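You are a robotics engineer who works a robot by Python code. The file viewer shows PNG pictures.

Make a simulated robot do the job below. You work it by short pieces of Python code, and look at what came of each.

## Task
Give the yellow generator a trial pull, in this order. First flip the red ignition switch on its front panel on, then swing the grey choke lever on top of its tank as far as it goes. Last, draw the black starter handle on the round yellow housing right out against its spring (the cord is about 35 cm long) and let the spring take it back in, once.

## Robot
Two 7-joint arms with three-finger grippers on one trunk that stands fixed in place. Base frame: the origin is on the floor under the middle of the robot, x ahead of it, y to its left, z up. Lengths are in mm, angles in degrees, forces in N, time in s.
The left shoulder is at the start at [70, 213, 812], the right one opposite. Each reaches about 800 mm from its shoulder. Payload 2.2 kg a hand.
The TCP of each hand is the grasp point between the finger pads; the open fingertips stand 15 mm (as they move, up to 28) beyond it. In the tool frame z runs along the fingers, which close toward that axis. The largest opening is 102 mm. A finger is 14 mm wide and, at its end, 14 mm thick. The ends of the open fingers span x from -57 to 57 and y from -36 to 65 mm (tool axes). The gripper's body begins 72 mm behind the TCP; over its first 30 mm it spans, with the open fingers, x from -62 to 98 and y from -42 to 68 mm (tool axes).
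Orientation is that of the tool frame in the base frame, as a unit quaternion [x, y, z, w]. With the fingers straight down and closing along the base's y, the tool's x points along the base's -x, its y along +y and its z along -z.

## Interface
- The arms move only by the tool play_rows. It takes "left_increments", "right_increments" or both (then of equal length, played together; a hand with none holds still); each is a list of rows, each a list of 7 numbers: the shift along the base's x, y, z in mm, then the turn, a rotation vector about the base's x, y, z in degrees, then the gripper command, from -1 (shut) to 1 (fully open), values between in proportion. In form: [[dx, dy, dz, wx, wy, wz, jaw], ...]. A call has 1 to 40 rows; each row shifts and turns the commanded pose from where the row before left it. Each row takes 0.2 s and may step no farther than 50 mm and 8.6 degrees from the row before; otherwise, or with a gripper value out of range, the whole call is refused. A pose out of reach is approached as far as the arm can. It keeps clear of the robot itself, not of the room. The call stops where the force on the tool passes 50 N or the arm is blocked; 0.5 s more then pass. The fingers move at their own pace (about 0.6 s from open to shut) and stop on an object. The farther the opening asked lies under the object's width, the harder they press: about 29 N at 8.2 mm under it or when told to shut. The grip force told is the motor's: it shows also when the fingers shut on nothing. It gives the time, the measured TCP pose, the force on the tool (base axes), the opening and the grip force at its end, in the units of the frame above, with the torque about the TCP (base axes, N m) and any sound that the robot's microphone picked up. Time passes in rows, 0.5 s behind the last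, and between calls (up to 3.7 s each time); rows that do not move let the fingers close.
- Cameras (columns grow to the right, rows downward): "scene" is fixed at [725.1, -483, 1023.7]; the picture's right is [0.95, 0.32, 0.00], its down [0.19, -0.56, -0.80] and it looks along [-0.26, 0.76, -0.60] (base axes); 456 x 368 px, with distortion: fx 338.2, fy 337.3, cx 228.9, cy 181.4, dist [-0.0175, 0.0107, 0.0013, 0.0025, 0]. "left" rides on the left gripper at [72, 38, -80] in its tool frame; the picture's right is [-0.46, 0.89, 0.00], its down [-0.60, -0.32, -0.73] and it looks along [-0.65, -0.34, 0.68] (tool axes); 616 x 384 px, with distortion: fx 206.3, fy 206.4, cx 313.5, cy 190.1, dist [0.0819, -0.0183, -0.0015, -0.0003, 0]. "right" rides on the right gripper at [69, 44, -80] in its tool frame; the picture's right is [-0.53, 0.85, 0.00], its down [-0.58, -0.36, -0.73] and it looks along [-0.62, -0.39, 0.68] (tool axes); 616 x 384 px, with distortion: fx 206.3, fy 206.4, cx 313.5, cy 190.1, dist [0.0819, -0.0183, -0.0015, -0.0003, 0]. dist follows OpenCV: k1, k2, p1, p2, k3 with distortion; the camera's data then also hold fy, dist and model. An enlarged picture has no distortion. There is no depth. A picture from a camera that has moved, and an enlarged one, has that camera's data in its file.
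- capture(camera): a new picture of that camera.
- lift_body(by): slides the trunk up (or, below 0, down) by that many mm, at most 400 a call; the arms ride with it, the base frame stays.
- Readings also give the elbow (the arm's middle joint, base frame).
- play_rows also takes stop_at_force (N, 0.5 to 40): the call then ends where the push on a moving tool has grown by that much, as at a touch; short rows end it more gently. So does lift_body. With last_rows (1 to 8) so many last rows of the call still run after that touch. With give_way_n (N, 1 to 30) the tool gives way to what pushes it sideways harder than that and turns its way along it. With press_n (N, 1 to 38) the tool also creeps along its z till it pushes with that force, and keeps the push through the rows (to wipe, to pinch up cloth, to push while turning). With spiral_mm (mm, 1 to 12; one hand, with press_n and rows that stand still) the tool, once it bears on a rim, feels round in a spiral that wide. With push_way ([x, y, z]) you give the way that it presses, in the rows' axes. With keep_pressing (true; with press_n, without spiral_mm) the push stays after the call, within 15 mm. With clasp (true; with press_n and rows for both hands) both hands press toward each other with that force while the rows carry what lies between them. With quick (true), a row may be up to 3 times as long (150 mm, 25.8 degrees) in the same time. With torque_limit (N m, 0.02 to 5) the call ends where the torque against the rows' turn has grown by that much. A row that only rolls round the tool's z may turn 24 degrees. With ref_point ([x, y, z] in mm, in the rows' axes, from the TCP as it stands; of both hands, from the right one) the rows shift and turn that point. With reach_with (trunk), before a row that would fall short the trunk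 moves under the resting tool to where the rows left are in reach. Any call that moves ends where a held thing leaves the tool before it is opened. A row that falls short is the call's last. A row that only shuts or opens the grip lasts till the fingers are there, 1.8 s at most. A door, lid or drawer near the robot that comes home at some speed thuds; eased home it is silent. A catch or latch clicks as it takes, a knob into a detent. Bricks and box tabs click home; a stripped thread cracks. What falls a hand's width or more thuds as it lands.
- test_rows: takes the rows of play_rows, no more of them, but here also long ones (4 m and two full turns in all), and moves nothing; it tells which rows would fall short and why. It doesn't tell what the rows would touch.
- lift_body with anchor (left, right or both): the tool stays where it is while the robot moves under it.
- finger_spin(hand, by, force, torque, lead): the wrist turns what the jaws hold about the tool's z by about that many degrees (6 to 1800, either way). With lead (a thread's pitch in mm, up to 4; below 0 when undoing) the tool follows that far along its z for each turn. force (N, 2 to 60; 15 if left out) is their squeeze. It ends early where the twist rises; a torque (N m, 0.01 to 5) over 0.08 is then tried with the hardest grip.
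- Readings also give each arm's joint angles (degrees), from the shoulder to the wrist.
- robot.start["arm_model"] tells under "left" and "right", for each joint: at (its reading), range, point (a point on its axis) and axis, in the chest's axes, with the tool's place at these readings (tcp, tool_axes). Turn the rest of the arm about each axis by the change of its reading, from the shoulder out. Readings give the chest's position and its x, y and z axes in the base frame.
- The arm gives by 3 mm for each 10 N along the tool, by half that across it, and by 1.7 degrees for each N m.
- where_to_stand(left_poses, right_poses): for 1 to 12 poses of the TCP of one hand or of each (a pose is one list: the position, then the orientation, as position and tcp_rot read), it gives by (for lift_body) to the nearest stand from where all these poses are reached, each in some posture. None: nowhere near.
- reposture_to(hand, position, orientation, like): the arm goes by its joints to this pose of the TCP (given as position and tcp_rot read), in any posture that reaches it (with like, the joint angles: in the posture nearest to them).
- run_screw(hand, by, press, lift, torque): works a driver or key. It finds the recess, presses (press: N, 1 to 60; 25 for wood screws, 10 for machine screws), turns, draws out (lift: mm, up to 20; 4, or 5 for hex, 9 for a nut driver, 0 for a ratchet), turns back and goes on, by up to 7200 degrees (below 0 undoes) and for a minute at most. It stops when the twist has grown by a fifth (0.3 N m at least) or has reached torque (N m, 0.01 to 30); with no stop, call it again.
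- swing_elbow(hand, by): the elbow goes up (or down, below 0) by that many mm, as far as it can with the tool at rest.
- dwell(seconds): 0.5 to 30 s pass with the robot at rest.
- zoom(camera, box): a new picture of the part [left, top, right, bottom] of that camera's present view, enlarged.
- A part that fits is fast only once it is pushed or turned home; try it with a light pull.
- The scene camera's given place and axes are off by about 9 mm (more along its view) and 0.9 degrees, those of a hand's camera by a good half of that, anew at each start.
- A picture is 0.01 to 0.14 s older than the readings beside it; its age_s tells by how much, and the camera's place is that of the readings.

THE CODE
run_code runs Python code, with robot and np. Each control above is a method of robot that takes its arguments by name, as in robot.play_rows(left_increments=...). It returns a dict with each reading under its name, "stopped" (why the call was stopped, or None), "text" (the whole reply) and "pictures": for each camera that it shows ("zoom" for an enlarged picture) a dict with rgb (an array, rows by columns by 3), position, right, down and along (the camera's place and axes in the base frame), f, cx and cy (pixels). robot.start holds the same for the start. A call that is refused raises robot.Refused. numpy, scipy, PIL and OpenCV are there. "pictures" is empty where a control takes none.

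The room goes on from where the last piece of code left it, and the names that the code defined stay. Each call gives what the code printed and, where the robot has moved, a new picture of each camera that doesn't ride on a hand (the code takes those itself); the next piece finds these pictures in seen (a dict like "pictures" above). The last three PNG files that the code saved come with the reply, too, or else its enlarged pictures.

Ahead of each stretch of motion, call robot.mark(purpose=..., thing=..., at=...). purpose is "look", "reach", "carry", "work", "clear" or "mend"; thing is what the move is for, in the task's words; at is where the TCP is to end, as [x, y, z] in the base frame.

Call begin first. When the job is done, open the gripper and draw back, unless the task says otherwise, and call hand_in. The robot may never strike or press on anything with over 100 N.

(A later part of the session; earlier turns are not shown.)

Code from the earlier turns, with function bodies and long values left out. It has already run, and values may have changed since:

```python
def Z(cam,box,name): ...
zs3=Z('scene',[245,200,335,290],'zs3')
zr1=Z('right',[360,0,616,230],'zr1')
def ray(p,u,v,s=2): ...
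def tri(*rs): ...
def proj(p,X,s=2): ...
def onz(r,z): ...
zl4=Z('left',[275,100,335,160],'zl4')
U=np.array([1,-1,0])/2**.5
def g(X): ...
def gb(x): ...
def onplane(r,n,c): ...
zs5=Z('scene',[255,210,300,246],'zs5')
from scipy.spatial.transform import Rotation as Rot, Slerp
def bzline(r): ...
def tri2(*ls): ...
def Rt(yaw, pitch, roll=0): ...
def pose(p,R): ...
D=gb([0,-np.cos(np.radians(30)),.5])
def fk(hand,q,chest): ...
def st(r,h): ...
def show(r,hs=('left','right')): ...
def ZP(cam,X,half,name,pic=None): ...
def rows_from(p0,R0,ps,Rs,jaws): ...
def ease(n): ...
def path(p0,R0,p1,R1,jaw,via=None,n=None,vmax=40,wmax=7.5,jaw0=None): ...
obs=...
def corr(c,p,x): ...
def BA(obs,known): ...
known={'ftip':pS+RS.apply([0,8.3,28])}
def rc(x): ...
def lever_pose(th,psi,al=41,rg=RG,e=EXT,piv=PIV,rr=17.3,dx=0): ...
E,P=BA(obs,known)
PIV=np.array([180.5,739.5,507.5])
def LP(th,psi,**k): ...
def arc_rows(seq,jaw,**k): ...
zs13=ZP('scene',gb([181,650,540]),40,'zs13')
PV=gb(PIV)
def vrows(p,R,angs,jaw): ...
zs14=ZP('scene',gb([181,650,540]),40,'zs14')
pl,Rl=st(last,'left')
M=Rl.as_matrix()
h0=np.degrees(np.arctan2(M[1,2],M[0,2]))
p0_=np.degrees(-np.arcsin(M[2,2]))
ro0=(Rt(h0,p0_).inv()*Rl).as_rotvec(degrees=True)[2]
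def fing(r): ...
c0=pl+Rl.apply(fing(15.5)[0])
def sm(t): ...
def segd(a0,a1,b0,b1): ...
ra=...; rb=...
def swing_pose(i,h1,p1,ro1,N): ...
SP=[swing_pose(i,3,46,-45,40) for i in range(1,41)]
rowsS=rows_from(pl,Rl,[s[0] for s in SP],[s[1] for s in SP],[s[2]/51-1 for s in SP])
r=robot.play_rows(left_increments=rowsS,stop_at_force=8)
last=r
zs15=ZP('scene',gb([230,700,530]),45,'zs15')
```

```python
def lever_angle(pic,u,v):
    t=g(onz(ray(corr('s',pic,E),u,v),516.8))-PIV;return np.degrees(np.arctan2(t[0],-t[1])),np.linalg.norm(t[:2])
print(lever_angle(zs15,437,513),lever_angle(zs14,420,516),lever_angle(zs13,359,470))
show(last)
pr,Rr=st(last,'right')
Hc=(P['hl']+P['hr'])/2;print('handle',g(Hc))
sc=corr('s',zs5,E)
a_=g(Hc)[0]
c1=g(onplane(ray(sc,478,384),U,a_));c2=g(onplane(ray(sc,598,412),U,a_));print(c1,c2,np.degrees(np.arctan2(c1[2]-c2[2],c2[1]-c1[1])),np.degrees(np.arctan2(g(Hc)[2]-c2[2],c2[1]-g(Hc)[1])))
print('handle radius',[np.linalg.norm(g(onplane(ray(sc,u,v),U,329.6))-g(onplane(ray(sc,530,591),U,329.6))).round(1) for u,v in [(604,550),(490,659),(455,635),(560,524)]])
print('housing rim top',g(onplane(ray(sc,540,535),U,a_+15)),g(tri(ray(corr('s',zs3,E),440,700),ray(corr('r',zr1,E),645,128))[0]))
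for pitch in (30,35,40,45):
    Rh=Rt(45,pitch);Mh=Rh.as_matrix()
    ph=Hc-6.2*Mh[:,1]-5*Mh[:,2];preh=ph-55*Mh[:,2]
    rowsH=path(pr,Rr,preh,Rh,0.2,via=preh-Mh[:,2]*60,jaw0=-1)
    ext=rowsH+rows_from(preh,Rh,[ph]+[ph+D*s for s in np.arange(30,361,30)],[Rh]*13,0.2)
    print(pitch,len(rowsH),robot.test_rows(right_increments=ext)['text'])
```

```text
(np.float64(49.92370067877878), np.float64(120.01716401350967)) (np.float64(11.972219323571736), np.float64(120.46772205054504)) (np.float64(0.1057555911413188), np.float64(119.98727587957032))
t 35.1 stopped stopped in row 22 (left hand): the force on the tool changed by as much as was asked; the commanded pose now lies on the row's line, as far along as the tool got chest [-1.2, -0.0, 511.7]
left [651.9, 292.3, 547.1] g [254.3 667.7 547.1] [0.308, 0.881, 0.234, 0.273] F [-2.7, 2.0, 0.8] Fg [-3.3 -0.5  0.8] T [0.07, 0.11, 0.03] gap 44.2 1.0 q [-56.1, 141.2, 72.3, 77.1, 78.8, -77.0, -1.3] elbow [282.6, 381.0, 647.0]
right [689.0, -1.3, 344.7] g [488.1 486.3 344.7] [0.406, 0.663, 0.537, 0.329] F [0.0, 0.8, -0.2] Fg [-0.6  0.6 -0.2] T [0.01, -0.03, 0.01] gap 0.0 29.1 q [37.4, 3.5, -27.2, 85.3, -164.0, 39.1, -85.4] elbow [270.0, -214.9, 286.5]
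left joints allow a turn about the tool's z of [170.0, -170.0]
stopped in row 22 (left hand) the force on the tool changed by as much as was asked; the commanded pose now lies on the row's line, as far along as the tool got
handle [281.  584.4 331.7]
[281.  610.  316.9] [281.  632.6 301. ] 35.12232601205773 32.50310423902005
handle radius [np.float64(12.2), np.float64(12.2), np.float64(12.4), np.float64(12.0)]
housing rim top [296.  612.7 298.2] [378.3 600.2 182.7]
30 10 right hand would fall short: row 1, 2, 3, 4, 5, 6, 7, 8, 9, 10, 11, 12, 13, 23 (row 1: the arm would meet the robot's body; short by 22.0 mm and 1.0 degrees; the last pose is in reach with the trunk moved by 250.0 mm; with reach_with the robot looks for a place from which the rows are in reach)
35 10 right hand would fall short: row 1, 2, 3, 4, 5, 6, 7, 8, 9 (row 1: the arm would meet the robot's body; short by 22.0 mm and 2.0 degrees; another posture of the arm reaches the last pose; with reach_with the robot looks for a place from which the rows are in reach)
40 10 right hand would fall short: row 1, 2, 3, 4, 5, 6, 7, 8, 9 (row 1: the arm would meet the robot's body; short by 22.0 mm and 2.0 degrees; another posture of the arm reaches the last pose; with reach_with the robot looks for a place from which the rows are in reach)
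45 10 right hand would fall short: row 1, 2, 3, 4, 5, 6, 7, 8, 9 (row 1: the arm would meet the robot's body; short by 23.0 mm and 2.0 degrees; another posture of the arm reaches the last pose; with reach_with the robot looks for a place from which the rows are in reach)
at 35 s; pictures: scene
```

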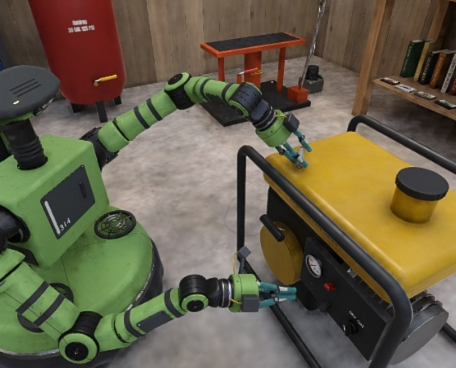

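```python
print(robot.test_rows(right_increments=[[0,0,0,0,0,0,-1]])['text'])
print(robot.test_rows(right_increments=[[-10,0,0,0,0,0,-1]])['text'])
print(robot.test_rows(right_increments=[[0,0,15,0,0,0,-1]]*3)['text'])
def Dv(a): return gb([0,-np.cos(np.radians(a)),np.sin(np.radians(a))])
D=Dv(35)
for pitch in (35,40):
  for via in ([470,490,420],[450,500,440],[480,500,450]):
    Rh=Rt(45,pitch);Mh=Rh.as_matrix()
    ph=Hc-6.2*Mh[:,1]-5*Mh[:,2];preh=ph-55*Mh[:,2]
    rowsH=path(pr,Rr,preh,Rh,0.2,via=gb(via),jaw0=-1)
    ext=rowsH+rows_from(preh,Rh,[ph]+[ph+D*s for s in np.arange(30,361,30)],[Rh]*13,0.2)
    print(pitch,via,len(rowsH),g(preh),robot.test_rows(right_increments=ext)['text'])
pl,Rl=st(last,'left')
plc=np.array([500,350,660.])
rowsC=path(pl,Rl,plc,Rl,1,via=pl+[-45,0,75])
for i,x in enumerate(rowsC): x[6]=float(46/51-1+(2-46/51)*np.clip((i-1)/4,0,1))
print(np.array(rowsC),robot.test_rows(left_increments=rowsC)['text'])
```

```text
every row is in reach
right hand would fall short: row 1 (row 1: the arm would meet the robot's body; short by 10.0 mm and 0.0 degrees; another posture of the arm reaches the last pose; with reach_with the robot looks for a place from which the rows are in reach)
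every row is in reach
35 [470, 490, 420] 9 [281.  531.7 361. ] every row is in reach
35 [450, 500, 440] 9 [281.  531.7 361. ] every row is in reach
35 [480, 500, 450] 10 [281.  531.7 361. ] every row is in reach
40 [470, 490, 420] 9 [281.  534.4 365.5] every row is in reach
40 [450, 500, 440] 9 [281.  534.4 365.5] every row is in reach
40 [480, 500, 450] 10 [281.  534.4 365.5] every row is in reach
[[ -8.2   0.4  12.6   0.    0.    0.   -0.1]
 [-15.6   2.6  19.8   0.    0.    0.   -0.1]
 [-22.9   6.5  22.4   0.    0.    0.    0.2]
 [-28.6  10.9  21.3   0.    0.    0.    0.5]
 [-30.9  13.9  17.6   0.    0.    0.    0.7]
 [-27.8  13.9  12.5   0.    0.    0.    1. ]
 [-17.9   9.5   6.8   0.    0.    0.    1. ]] every row is in reach
at 35 s; pictures: scene
```

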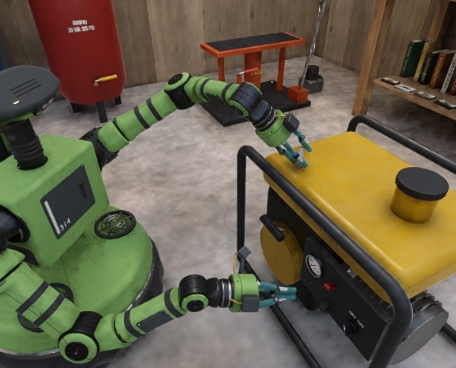

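```python
robot.mark(purpose='clear',thing='grey choke lever',at=[float(v) for v in plc])
r=robot.play_rows(left_increments=rowsC);show(r,['left'])
pr,Rr=st(r,'right')
Rh=Rt(45,35);Mh=Rh.as_matrix()
ph=Hc-6.2*Mh[:,1]-7*Mh[:,2];preh=ph-55*Mh[:,2]
rowsH=path(pr,Rr,preh,Rh,0.2,via=gb([450,495,425]),jaw0=-1,n=10)
t=robot.test_rows(right_increments=rowsH)['text'];print(t)
if t.startswith('every'):
    robot.mark(purpose='reach',thing='black starter handle',at=[float(v) for v in preh])
    r=robot.play_rows(right_increments=rowsH);show(r,['right'])
last=r
zr16=ZP('right',Hc,170,'zr16')
zs16=ZP('scene',Hc+D*15,45,'zs16')
zs17=ZP('scene',gb([230,700,530]),45,'zs17')
```

```text
t 37.1 stopped None chest [-1.0, -0.0, 511.8]
left [501.9, 349.9, 658.2] g [107.5 602.3 658.2] [0.312, 0.878, 0.232, 0.281] F [1.3, 0.3, -0.4] Fg [ 0.7  1.1 -0.4] T [0.0, 0.03, 0.0] gap 99.8 0.1 q [-34.4, 123.5, 76.4, 95.5, 87.3, -96.2, -6.7] elbow [184.0, 448.6, 664.0]
left joints allow a turn about the tool's z of [160.0, -180.0]
every row is in reach
t 39.7 stopped None chest [-1.0, -0.0, 511.8]
right [573.9, 175.9, 362.3] g [281.4 530.2 362.3] [0.341, 0.819, 0.427, 0.176] F [1.8, -0.7, -0.6] Fg [ 1.8  0.8 -0.6] T [0.0, 0.02, -0.01] gap 58.7 0.0 q [55.4, -5.3, -50.2, 85.8, -152.5, 69.1, -71.9] elbow [325.7, -163.7, 357.4]
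right joints allow a turn about the tool's z of [260.0, -220.0]
zr16 1.89 times; it has an f, cx and cy of its own (385, 616, 3) {'position': array([498.1, 194.3, 444. ]), 'right': array([ 0.7, -0. ,  0.7]), 'down': array([-0.2, -1. ,  0.1]), 'along': array([ 0.7, -0.2, -0.7]), 'f': 390.5, 'cx': 300.1, 'cy': 320.7, 'age_s': 0.037}
zs16 5.07 times; it has an f, cx and cy of its own (373, 456, 3) {'position': array([ 725.1, -483. , 1023.7]), 'right': array([0.9, 0.3, 0. ]), 'down': array([ 0.2, -0.6, -0.8]), 'along': array([-0.3,  0.8, -0.6]), 'f': 1713.8, 'cx': 40.2, 'cy': -53.1, 'age_s': 0.051}
zs17 5.06 times; it has an f, cx and cy of its own (373, 456, 3) {'position': array([ 725.1, -483. , 1023.7]), 'right': array([0.9, 0.3, 0. ]), 'down': array([ 0.2, -0.6, -0.8]), 'along': array([-0.3,  0.8, -0.6]), 'f': 1712.2, 'cx': -137.1, 'cy': 330.7, 'age_s': 0.051}
at 40 s; pictures: scene, zr16.png, zs16.png, zs17.png
```

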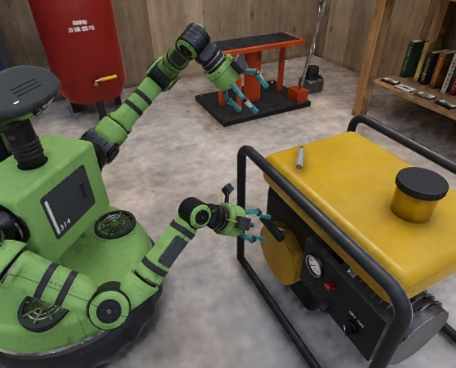

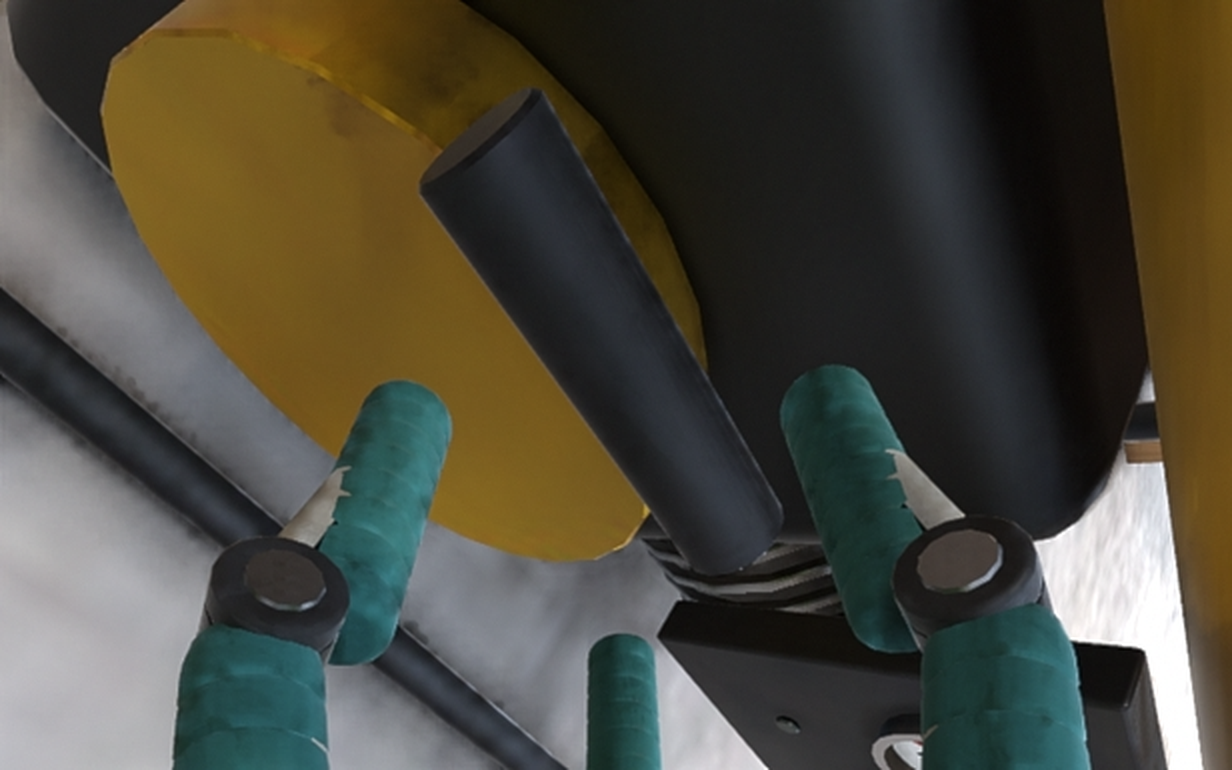

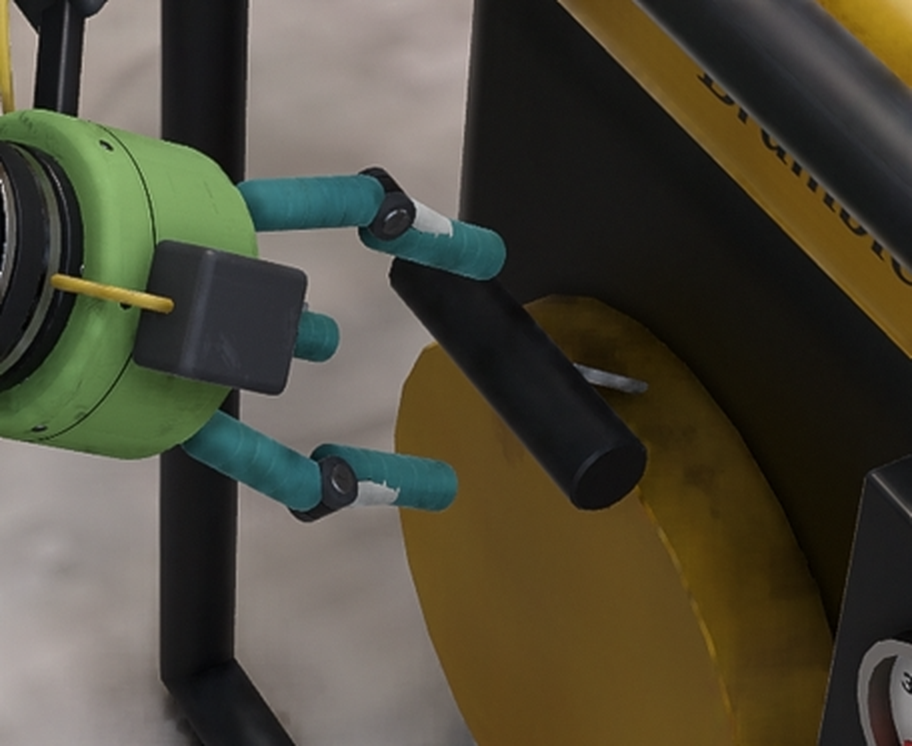

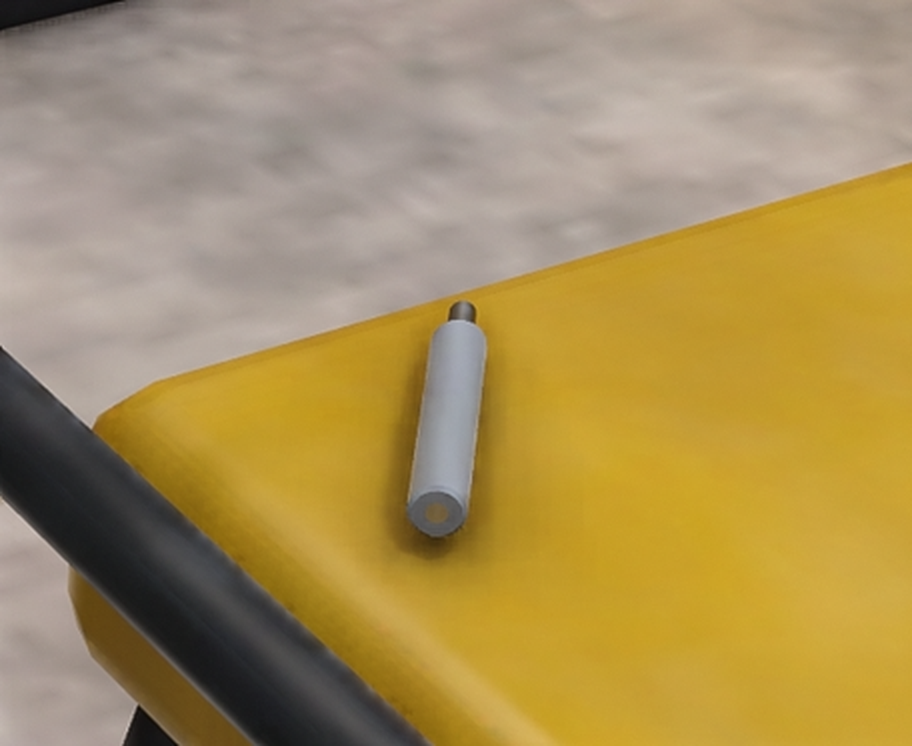

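```python
pR,RR=st(last,'right');rr=58.7/2+7
obs['hl'].append(('r',zr16,477,138))
obs['hr']=[('s',zs5,530,591),('l',zl4,548,596),('r',zr1,776,82),('r',zr16,740,541)]
obs['rfT']=[('s',zs16,499,257),('r',zr16,824,392)]
obs['rfR']=[('s',zs16,452,487),('r',zr16,621,649)]
obs['rfL']=[('s',zs16,334,340),('r',zr16,411,406)]
known['rfT']=pR+RR.apply([0,rr,25.5]);known['rfR']=pR+RR.apply([-rr*.866,-rr/2,25.5]);known['rfL']=pR+RR.apply([rr*.866,-rr/2,25.5])
E,P=BA(obs,known)
for n in ('rfT','rfR','rfL','hl','hr'): print(n,RR.inv().apply(P[n]-pR))
Hc=(P['hl']+P['hr'])/2;print(g(Hc))
zs18=ZP('scene',Hc-D*38,12,'zs18')
zl18=ZP('left',Hc-D*20,35,'zl18')
```

```text
cost 16.566120697476208 
 [[-1.79, 1.97, -12.23, -0.13, -0.26, 0.57], [-3.48, 1.86, -1.12, 0.43, 0.2, -0.3], [-3.45, 1.85, -2.08, 0.3, 0.11, -0.01]]
ltip [180.8 618.8 517.1]
lpiv [180.  738.3 508.2]
hl [232.2 582.8 331.8]
hr [329.7 583.5 331.8]
gauge [458.8 592.6 351. ]
ptr [668.2 602.  397.4]
pbl [412.1 600.9 243.6]
led [460.2 597.  281.6]
rt [530.2 574.4 338.6]
bt [529.4 574.6 269.9]
ftip [513.4 551.5 338.7]
lfT [182.3 662.6 575.7]
lfR [204.6 635.1 549. ]
lge [180.  718.7 509.7]
rfT [281.8 572.7 377.9]
rfR [313.7 540.7 332.7]
rfL [249.9 541.3 333.2]
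rfT [-0.2 37.2 25.9]
rfR [-32.3 -18.1  25.6]
rfL [ 31.4 -17.6  25.8]
hl [49.3  5.  60.6]
hr [-48.3   5.8  61.1]
[280.9 583.1 331.8]
zs18 15.66 times; it has an f, cx and cy of its own (373, 456, 3) {'position': array([ 725.1, -483. , 1023.7]), 'right': array([0.9, 0.3, 0. ]), 'down': array([ 0.2, -0.6, -0.8]), 'along': array([-0.3,  0.8, -0.6]), 'f': 5295.7, 'cx': -524.8, 'cy': -600.0, 'age_s': 0.051}
zl18 9.02 times; it has an f, cx and cy of its own (385, 616, 3) {'position': array([420.1, 406.2, 714.7]), 'right': array([0.7, 0.3, 0.7]), 'down': array([-0.2, -0.8,  0.6]), 'along': array([ 0.7, -0.5, -0.5]), 'f': 1860.8, 'cx': 1120.3, 'cy': 717.0, 'age_s': 0.033}
at 40 s; pictures: zs18.png, zl18.png
```

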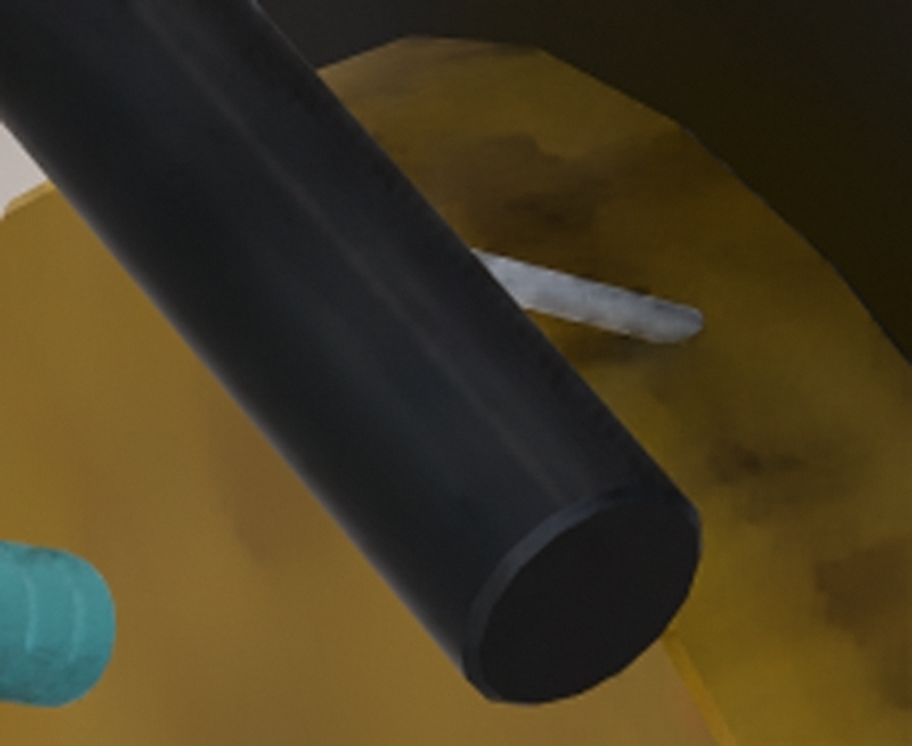

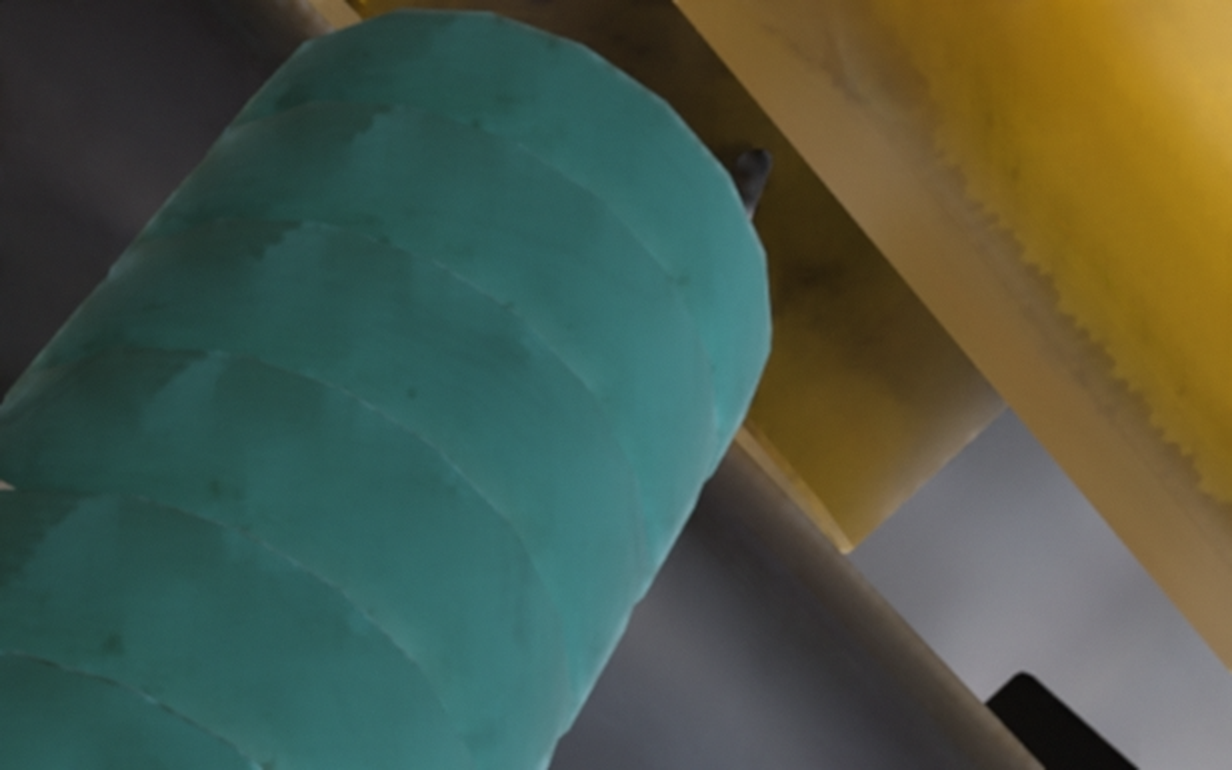

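```python
sc=corr('s',zs18,E);a_=g(Hc)[0]
c1=g(onplane(ray(sc,500,277),U,a_));c2=g(onplane(ray(sc,680,324),U,a_));print(c1,c2,np.degrees(np.arctan2(c1[2]-c2[2],c2[1]-c1[1])),np.degrees(np.arctan2(g(Hc)[2]-c2[2],c2[1]-g(Hc)[1])))
X,e=tri(ray(sc,680,324),ray(corr('l',zl18,E),754,165));print(g(X),e,np.degrees(np.arctan2(g(Hc-X)[2],-g(Hc-X)[1])))
ph=Hc-6*Mh[:,1]-7*Mh[:,2]
rows=path(pR,RR,ph,Rh,0.2,n=5)
for x,j in zip(rows,(0.2,0.15,0.1,0.05,0.0)): x[6]=j
robot.mark(purpose='reach',thing='black starter handle',at=[float(v) for v in ph])
r=robot.play_rows(right_increments=rows+[[0,0,0,0,0,0,0.0],[0,0,0,0,0,0,-1]]);show(r,['right']);last=r
zr19=ZP('right',Hc,170,'zr19')
zs19=ZP('scene',Hc+D*15,45,'zs19')
pH,RH=st(last,'right')
for ang in (31,33,35):
    print(ang,robot.test_rows(right_increments=[[*map(float,Dv(ang)*15),0,0,0,-1]]*25)['text'])
```

```text
[280.9 607.7 318. ] [280.9 629.6 301.9] 36.304420154210945 32.730652165173495
[280.6 628.9 301.5] [0.9, 0.9] 33.51561204836676
t 41.7 stopped None chest [-1.0, -0.0, 511.7]
right [603.3, 206.7, 331.3] g [280.4 572.8 331.3] [0.339, 0.821, 0.423, 0.178] F [0.7, 0.2, -0.7] Fg [ 0.4  0.6 -0.7] T [0.03, 0.04, -0.06] gap 35.2 28.9 q [61.2, -8.4, -58.1, 69.5, -148.8, 56.6, -70.3] elbow [335.2, -145.2, 380.1]
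left_mean force [0.01, 0.02, -0.09]
right_mean force [0.27, 0.16, -0.1]
right joints allow a turn about the tool's z of [60.0, -210.0]
zr19 1.86 times; it has an f, cx and cy of its own (385, 616, 3) {'position': array([526.4, 226.1, 411. ]), 'right': array([ 0.7, -0. ,  0.7]), 'down': array([-0.2, -1. ,  0.1]), 'along': array([ 0.7, -0.2, -0.7]), 'f': 383.2, 'cx': 288.7, 'cy': 230.7, 'age_s': 0.047}
zs19 5.07 times; it has an f, cx and cy of its own (373, 456, 3) {'position': array([ 725.1, -483. , 1023.7]), 'right': array([0.9, 0.3, 0. ]), 'down': array([ 0.2, -0.6, -0.8]), 'along': array([-0.3,  0.8, -0.6]), 'f': 1713.8, 'cx': 45.2, 'cy': -55.6, 'age_s': 0.028}
31 every row is in reach
33 every row is in reach
35 every row is in reach
at 42 s; pictures: scene, zr19.png, zs19.png
```

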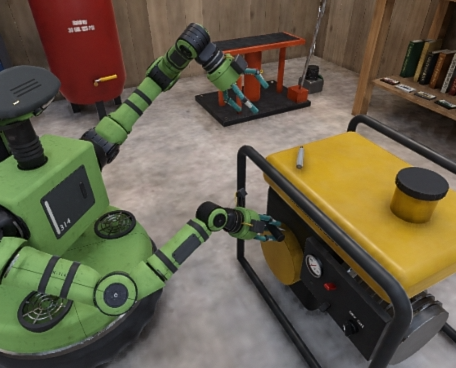

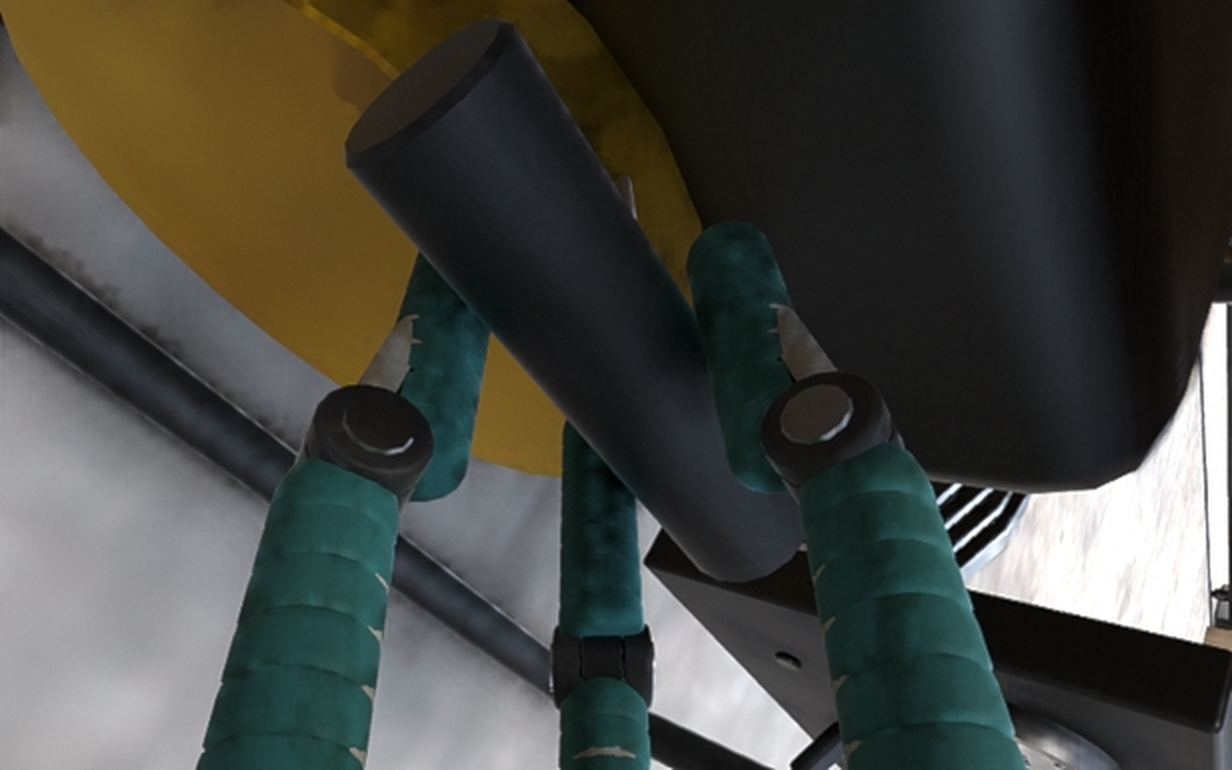

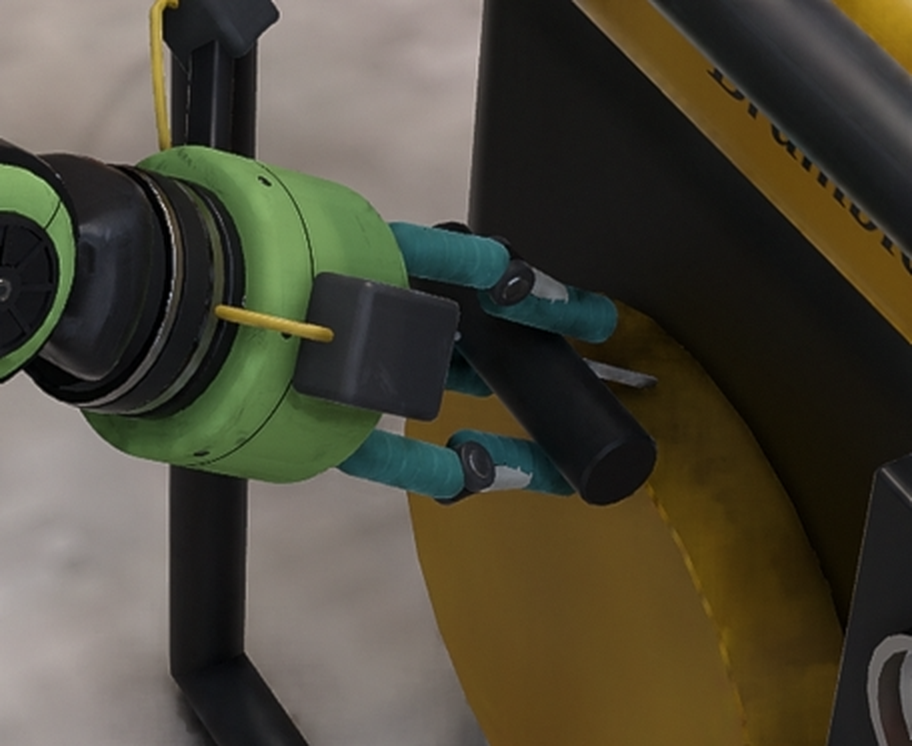

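```python
D=Dv(34.3)
robot.mark(purpose='work',thing='black starter handle',at=[float(v) for v in pH+D*350])
steps=[5,10,15]+[18]*9+[12,6]
r=robot.play_rows(right_increments=[[*map(float,D*s),0,0,0,-1] for s in steps],give_way_n=5);show(r,['right']);last=r
def prog(r):
    p,R=st(r,'right');d=g(p-pH);print('drawn',np.linalg.norm(d).round(1),d,'angle',np.degrees(np.arctan2(d[2],-d[1])).round(2),'Ftool',R.inv().apply(r['right_wrist_force']),'rot',(R*RH.inv()).as_rotvec(degrees=True));return p,R
p,R=prog(r)
zr20=ZP('right',p+R.apply([0,6,7]),170,'zr20')
zs20=ZP('scene',Hc+D*110,85,'zs20')
```

```text
t 45.1 stopped None chest [0.3, -0.0, 510.5]
right [492.0, 92.4, 449.7] g [282.6 413.2 449.7] [0.342, 0.831, 0.406, 0.164] F [10.9, 13.7, -12.4] Fg [ -2.   17.4 -12.4] T [0.25, -0.17, 0.01] gap 35.2 28.2 q [65.3, 9.4, -49.5, 114.6, -136.3, 89.8, -56.9] elbow [352.5, -242.1, 401.9]
right joints allow a turn about the tool's z of [120.0, -220.0]
drawn 198.7 [   2.1 -159.5  118.4] angle 36.58 Ftool [ 1.8  1.  21.4] rot [-1.5  2.3  0.4]
zr20 1.86 times; it has an f, cx and cy of its own (385, 616, 3) {'position': array([416.9, 115. , 533.1]), 'right': array([ 0.7, -0. ,  0.7]), 'down': array([-0.1, -1. ,  0.2]), 'along': array([ 0.6, -0.2, -0.7]), 'f': 382.9, 'cx': 290.3, 'cy': 223.7, 'age_s': 0.046}
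zs20 2.68 times; it has an f, cx and cy of its own (373, 456, 3) {'position': array([ 725.1, -483. , 1023.7]), 'right': array([0.9, 0.3, 0. ]), 'down': array([ 0.2, -0.6, -0.8]), 'along': array([-0.3,  0.8, -0.6]), 'f': 905.6, 'cx': 196.0, 'cy': 73.0, 'age_s': 0.027}
at 45 s; pictures: scene, zr20.png, zs20.png
```

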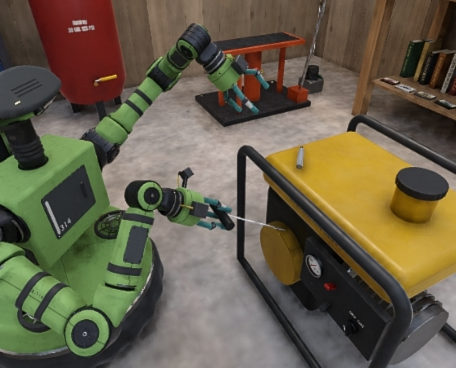

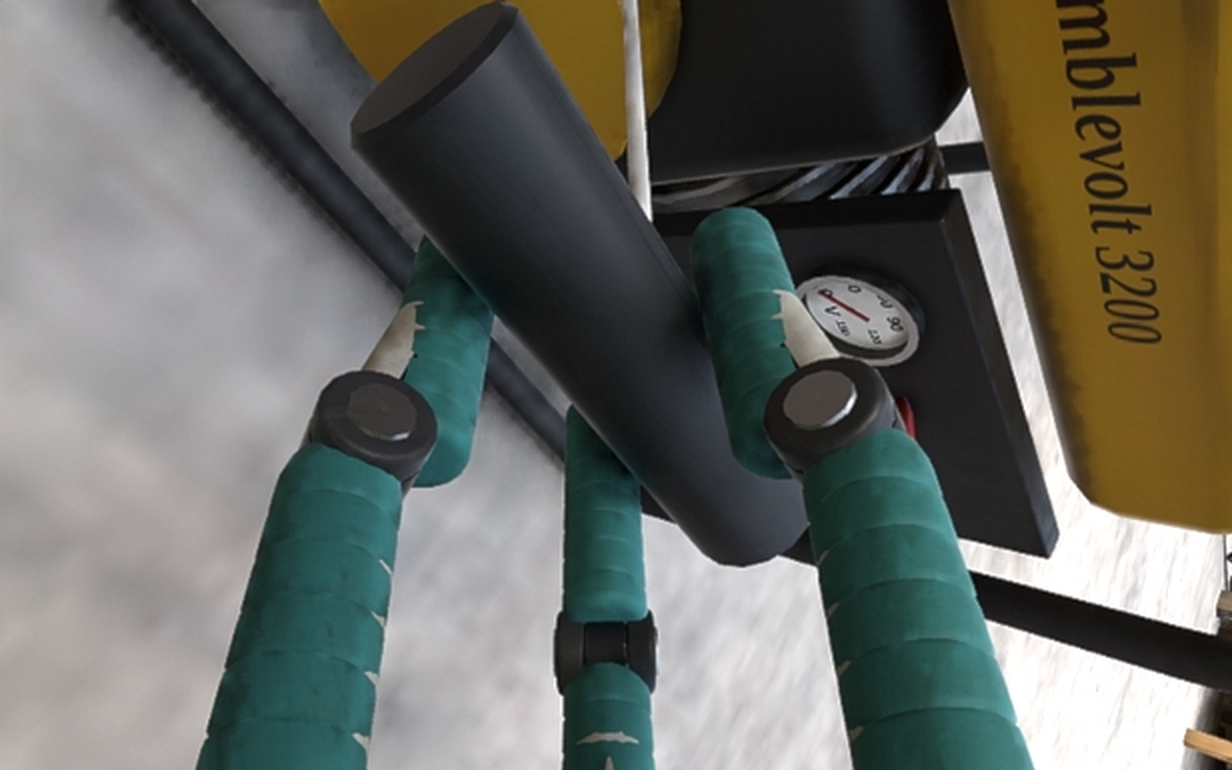

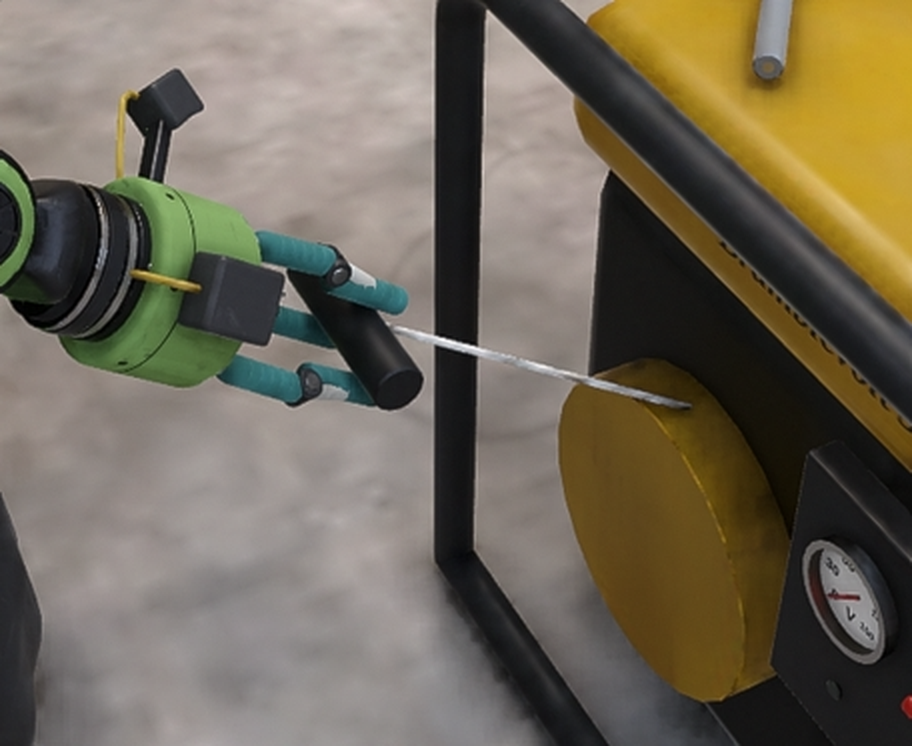

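```python
D=Dv(36.8)+U*0.004;D/=np.linalg.norm(D)
steps=[6,12]+[16]*5+[14,10,6]
rows=[[*map(float,D*s),0,0,0,-1] for s in steps]
t=robot.test_rows(right_increments=rows+[[*map(float,D*10),0,0,0,-1]]*5)['text'];print(t)
if t.startswith('every'):
    r=robot.play_rows(right_increments=rows,give_way_n=5);show(r,['right']);last=r
    p,R=prog(r)
    zr21=ZP('right',p+R.apply([0,6,7]),170,'zr21')
```

```text
every row is in reach
t 47.7 stopped None chest [0.7, 0.3, 510.5]
right [421.8, 22.0, 522.8] g [282.7 313.8 522.8] [0.342, 0.832, 0.405, 0.162] F [14.7, 19.7, -18.0] Fg [ -3.5  24.3 -18. ] T [0.07, -0.02, -0.07] gap 35.2 28.5 q [72.9, 14.9, -37.1, 130.2, -119.4, 105.8, -47.6] elbow [356.4, -273.7, 447.2]
right joints allow a turn about the tool's z of [220.0, -130.0]
drawn 322.1 [   2.3 -258.9  191.5] angle 36.48 Ftool [ 3.2  0.9 30.3] rot [-1.5  2.6  0.6]
zr21 1.86 times; it has an f, cx and cy of its own (385, 616, 3) {'position': array([349. ,  44.8, 607.7]), 'right': array([ 0.8, -0. ,  0.7]), 'down': array([-0.1, -1. ,  0.2]), 'along': array([ 0.6, -0.2, -0.7]), 'f': 382.8, 'cx': 296.9, 'cy': 223.8, 'age_s': 0.025}
at 48 s; pictures: scene, zr21.png
```

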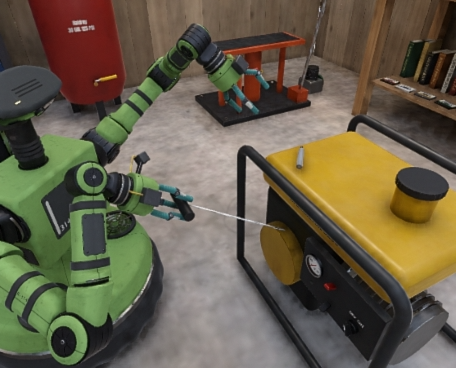

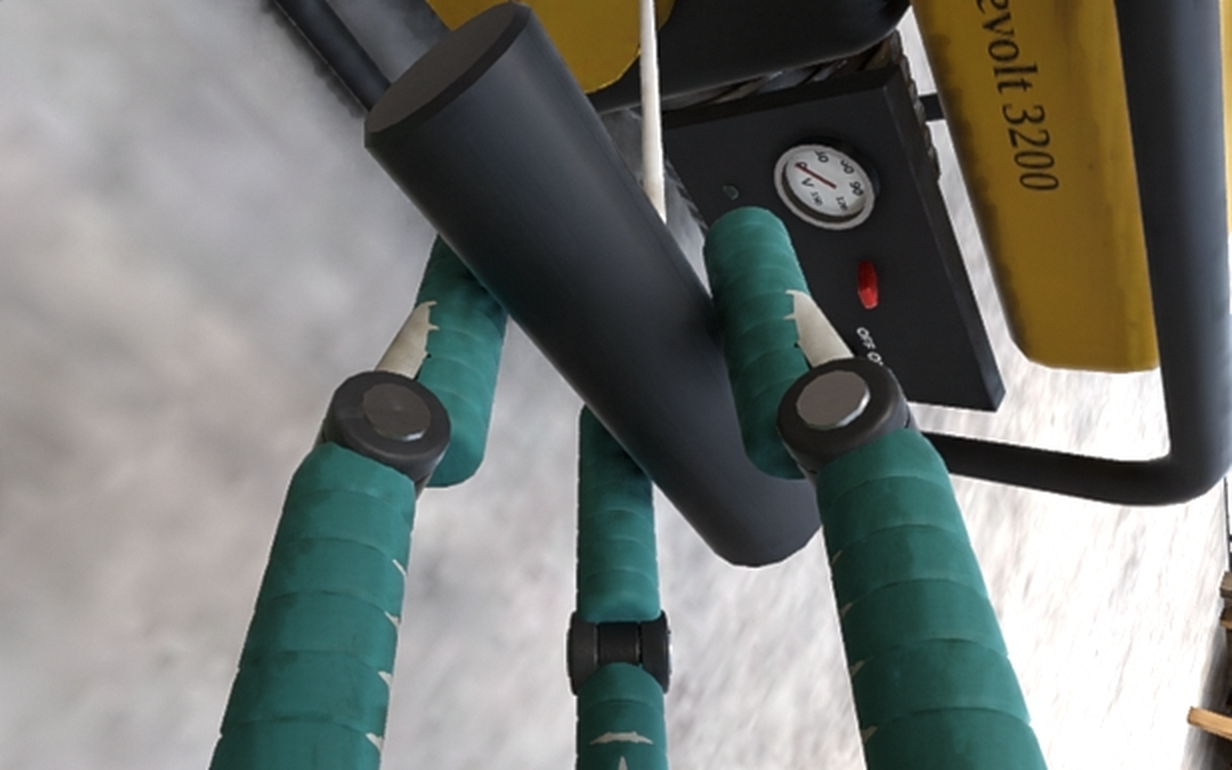

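```python
D=Dv(36.8)
steps=[4,4,4,4,3,3]+[2]*10
r=robot.play_rows(right_increments=[[*map(float,D*s),0,0,0,-1] for s in steps],stop_at_force=6);show(r,['right']);last=r
p,R=prog(r)
zr22=ZP('right',p+R.apply([0,6,7]),170,'zr22')
```

```text
t 51.6 stopped stopped in row 16 (right hand): the force on the tool changed by as much as was asked; the commanded pose now lies on the row's line, as far along as the tool got chest [2.3, 0.1, 511.1]
right [405.5, 8.5, 539.5] g [280.7 292.7 539.5] [0.341, 0.833, 0.405, 0.161] F [18.7, 19.5, -16.0] Fg [ -0.6  27.  -16. ] T [0.13, -0.06, 0.02] gap 35.2 28.4 q [84.3, 25.9, -44.1, 132.0, -108.3, 95.7, -39.9] elbow [352.9, -327.8, 503.5]
right joints allow a turn about the tool's z of [220.0, -130.0]
heard thud
stopped in row 16 (right hand) the force on the tool changed by as much as was asked; the commanded pose now lies on the row's line, as far along as the tool got
drawn 348.9 [   0.3 -280.   208.2] angle 36.63 Ftool [ 0.1  4.2 31.1] rot [-1.6  2.6  0.7]
zr22 1.86 times; it has an f, cx and cy of its own (385, 616, 3) {'position': array([332.4,  29.4, 623.7]), 'right': array([ 0.8, -0. ,  0.7]), 'down': array([-0.1, -1. ,  0.2]), 'along': array([ 0.6, -0.2, -0.7]), 'f': 383.1, 'cx': 295.2, 'cy': 229.1, 'age_s': 0.053}
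at 52 s; pictures: scene, zr22.png
```

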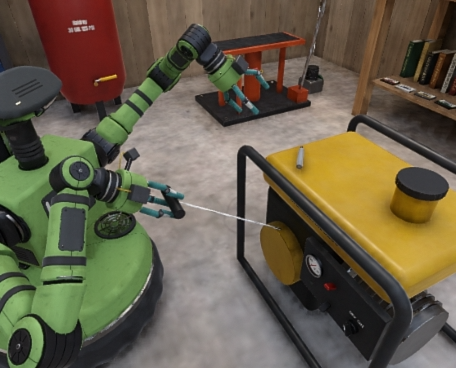

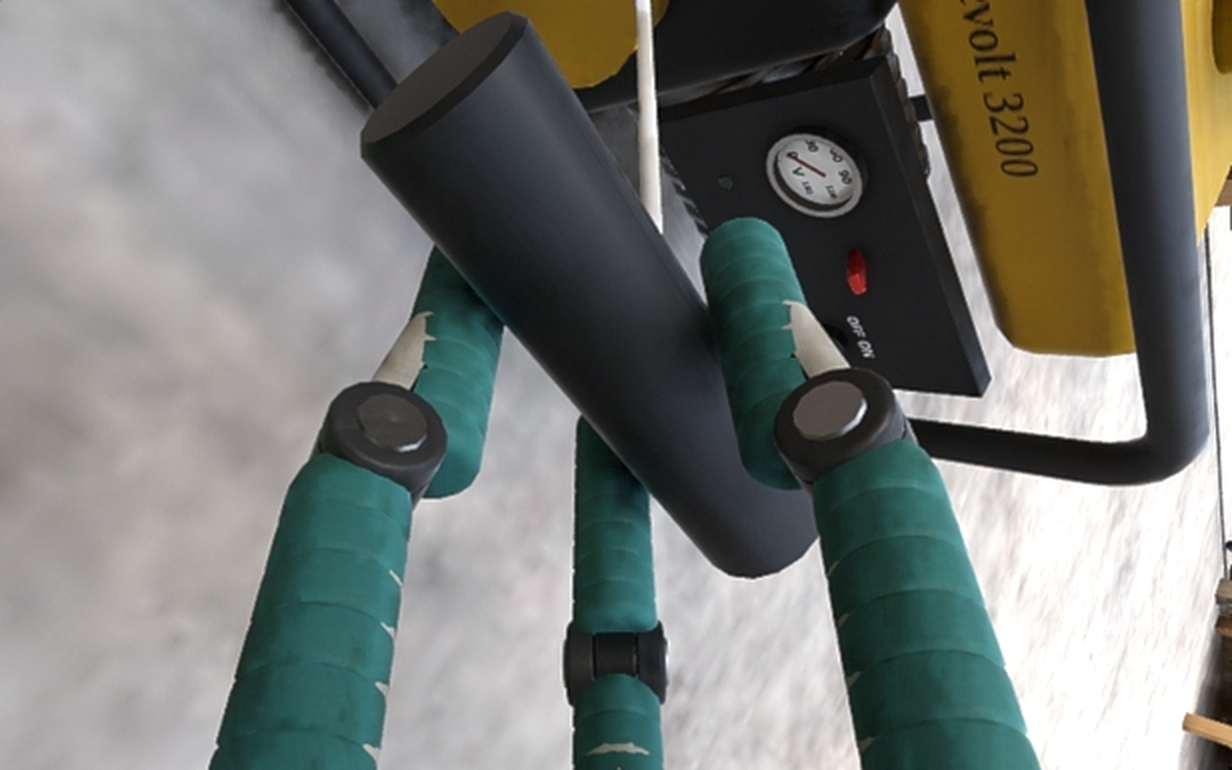

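```python
Db=(pH-p)/np.linalg.norm(pH-p)
steps=[6,12,18]+[22]*12+[18,14,10,6]
print(sum(steps))
rows=[[*map(float,Db*s),0,0,0,-1] for s in steps]
t=robot.test_rows(right_increments=rows)['text'];print(t)
if t.startswith('every'):
    robot.mark(purpose='work',thing='black starter handle',at=[float(v) for v in pH])
    r=robot.play_rows(right_increments=rows,give_way_n=6);show(r,['right']);last=r
    p,R=prog(r)
    zs23=ZP('scene',Hc+D*15,45,'zs23')
```

```text
348
every row is in reach
t 56.1 stopped None chest [0.5, 0.9, 509.8]
right [597.1, 200.8, 338.7] g [280.2 564.2 338.7] [0.341, 0.833, 0.405, 0.161] F [2.8, 5.4, -5.4] Fg [-1.8  5.8 -5.4] T [-0.04, 0.14, 0.02] gap 35.2 29.2 q [70.9, -3.8, -69.8, 71.0, -137.1, 55.2, -62.4] elbow [353.8, -170.1, 424.6]
right joints allow a turn about the tool's z of [120.0, -190.0]
drawn 11.3 [-0.2 -8.6  7.4] angle 40.86 Ftool [ 1.7 -0.6  7.9] rot [-1.6  2.6  0.7]
zs23 5.07 times; it has an f, cx and cy of its own (373, 456, 3) {'position': array([ 725.1, -483. , 1023.7]), 'right': array([0.9, 0.3, 0. ]), 'down': array([ 0.2, -0.6, -0.8]), 'along': array([-0.3,  0.8, -0.6]), 'f': 1713.8, 'cx': 40.2, 'cy': -53.1, 'age_s': 0.038}
at 56 s; pictures: scene, zs23.png
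```

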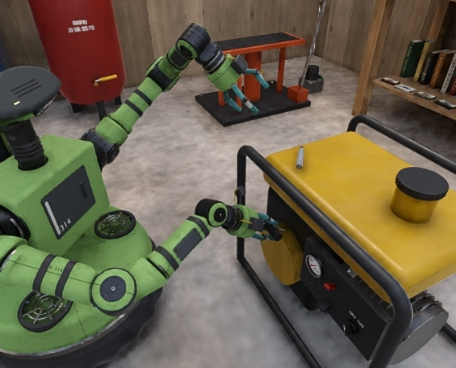

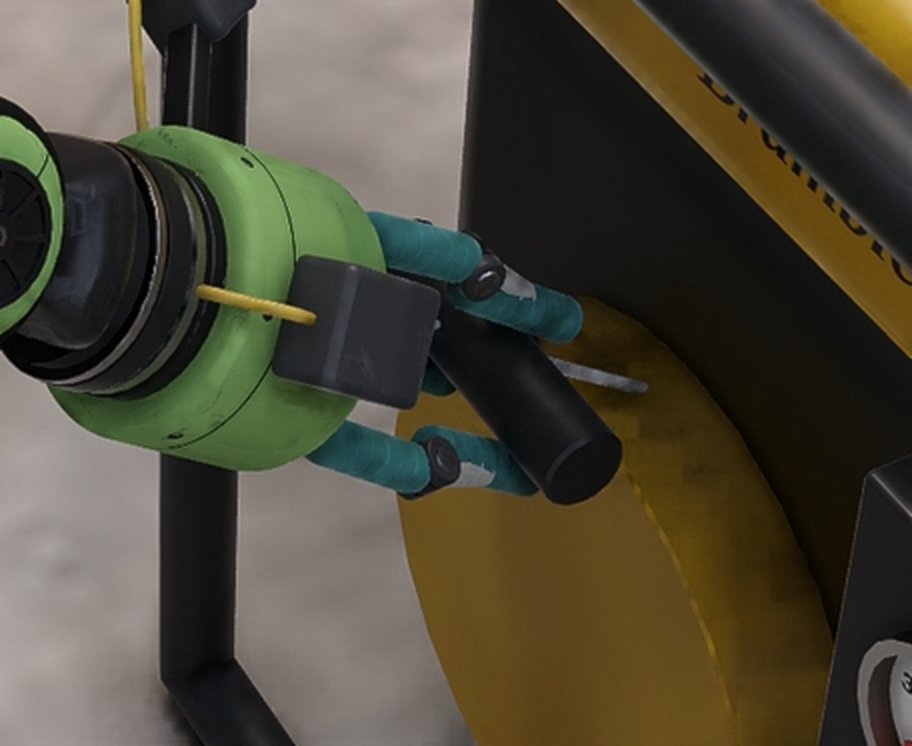

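```python
r=robot.play_rows(right_increments=[[*map(float,-D*s),0,0,0,-1] for s in (4,3.5,2.5,1)]);show(r,['right']);p,R=prog(r)
robot.mark(purpose='clear',thing='black starter handle',at=[float(v) for v in p+D*140])
rows=[[0,0,0,0,0,0,0.2]]+[[*map(float,D*s),0,0,0,j] for s,j in zip((8,18,28,32,28,18,8),(0.3,0.5,0.75,1,1,1,1))]
r=robot.play_rows(right_increments=rows);show(r);last=r
f1=Z('scene',[295,250,385,345],'f1')
f2=ZP('scene',gb([230,700,530]),45,'f2')
f3=Z('scene',[245,200,335,290],'f3')
```

```text
t 57.2 stopped None chest [0.5, 0.9, 509.8]
right [603.1, 206.7, 331.7] g [280.3 572.6 331.7] [0.341, 0.833, 0.405, 0.161] F [-4.6, -2.6, -2.7] Fg [-1.4 -5.1 -2.7] T [0.21, 0.02, 0.03] gap 35.2 28.9 q [70.9, -5.5, -70.1, 67.3, -136.8, 53.4, -63.8] elbow [357.6, -160.9, 422.9]
right joints allow a turn about the tool's z of [120.0, -170.0]
drawn 0.4 [-0.1 -0.1  0.4] angle 70.53 Ftool [ 1.5 -5.3 -2.3] rot [-1.6  2.6  0.7]
t 60.5 stopped None chest [0.1, 0.7, 509.8]
left [502.0, 350.7, 657.0] g [107.  602.9 657. ] [0.312, 0.878, 0.231, 0.281] F [0.0, 0.5, 0.1] Fg [-0.4  0.4  0.1] T [0.01, 0.01, -0.03] gap 99.8 0.0 q [-34.4, 123.7, 76.4, 95.1, 87.4, -96.3, -6.8] elbow [184.0, 448.6, 664.0]
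right [523.7, 124.3, 420.1] g [282.4 458.2 420.1] [0.339, 0.831, 0.409, 0.166] F [-0.3, -0.1, 0.4] Fg [-0.1 -0.3  0.4] T [-0.01, -0.02, 0.02] gap 99.8 0.1 q [74.3, 11.9, -64.7, 104.3, -133.4, 73.1, -51.3] elbow [362.6, -247.8, 440.0]
right joints allow a turn about the tool's z of [160.0, -220.0]
f1 3.90 times; it has an f, cx and cy of its own (373, 456, 3) {'position': array([ 725.1, -483. , 1023.7]), 'right': array([0.9, 0.3, 0. ]), 'down': array([ 0.2, -0.6, -0.8]), 'along': array([-0.3,  0.8, -0.6]), 'f': 1319.3, 'cx': -205.1, 'cy': -268.2, 'age_s': 0.022}
f2 5.06 times; it has an f, cx and cy of its own (373, 456, 3) {'position': array([ 725.1, -483. , 1023.7]), 'right': array([0.9, 0.3, 0. ]), 'down': array([ 0.2, -0.6, -0.8]), 'along': array([-0.3,  0.8, -0.6]), 'f': 1712.2, 'cx': -137.1, 'cy': 330.7, 'age_s': 0.022}
f3 4.12 times; it has an f, cx and cy of its own (373, 456, 3) {'position': array([ 725.1, -483. , 1023.7]), 'right': array([0.9, 0.3, 0. ]), 'down': array([ 0.2, -0.6, -0.8]), 'along': array([-0.3,  0.8, -0.6]), 'f': 1394.9, 'cx': -23.6, 'cy': -76.9, 'age_s': 0.022}
at 60 s; pictures: scene, f1.png, f2.png, f3.png
```

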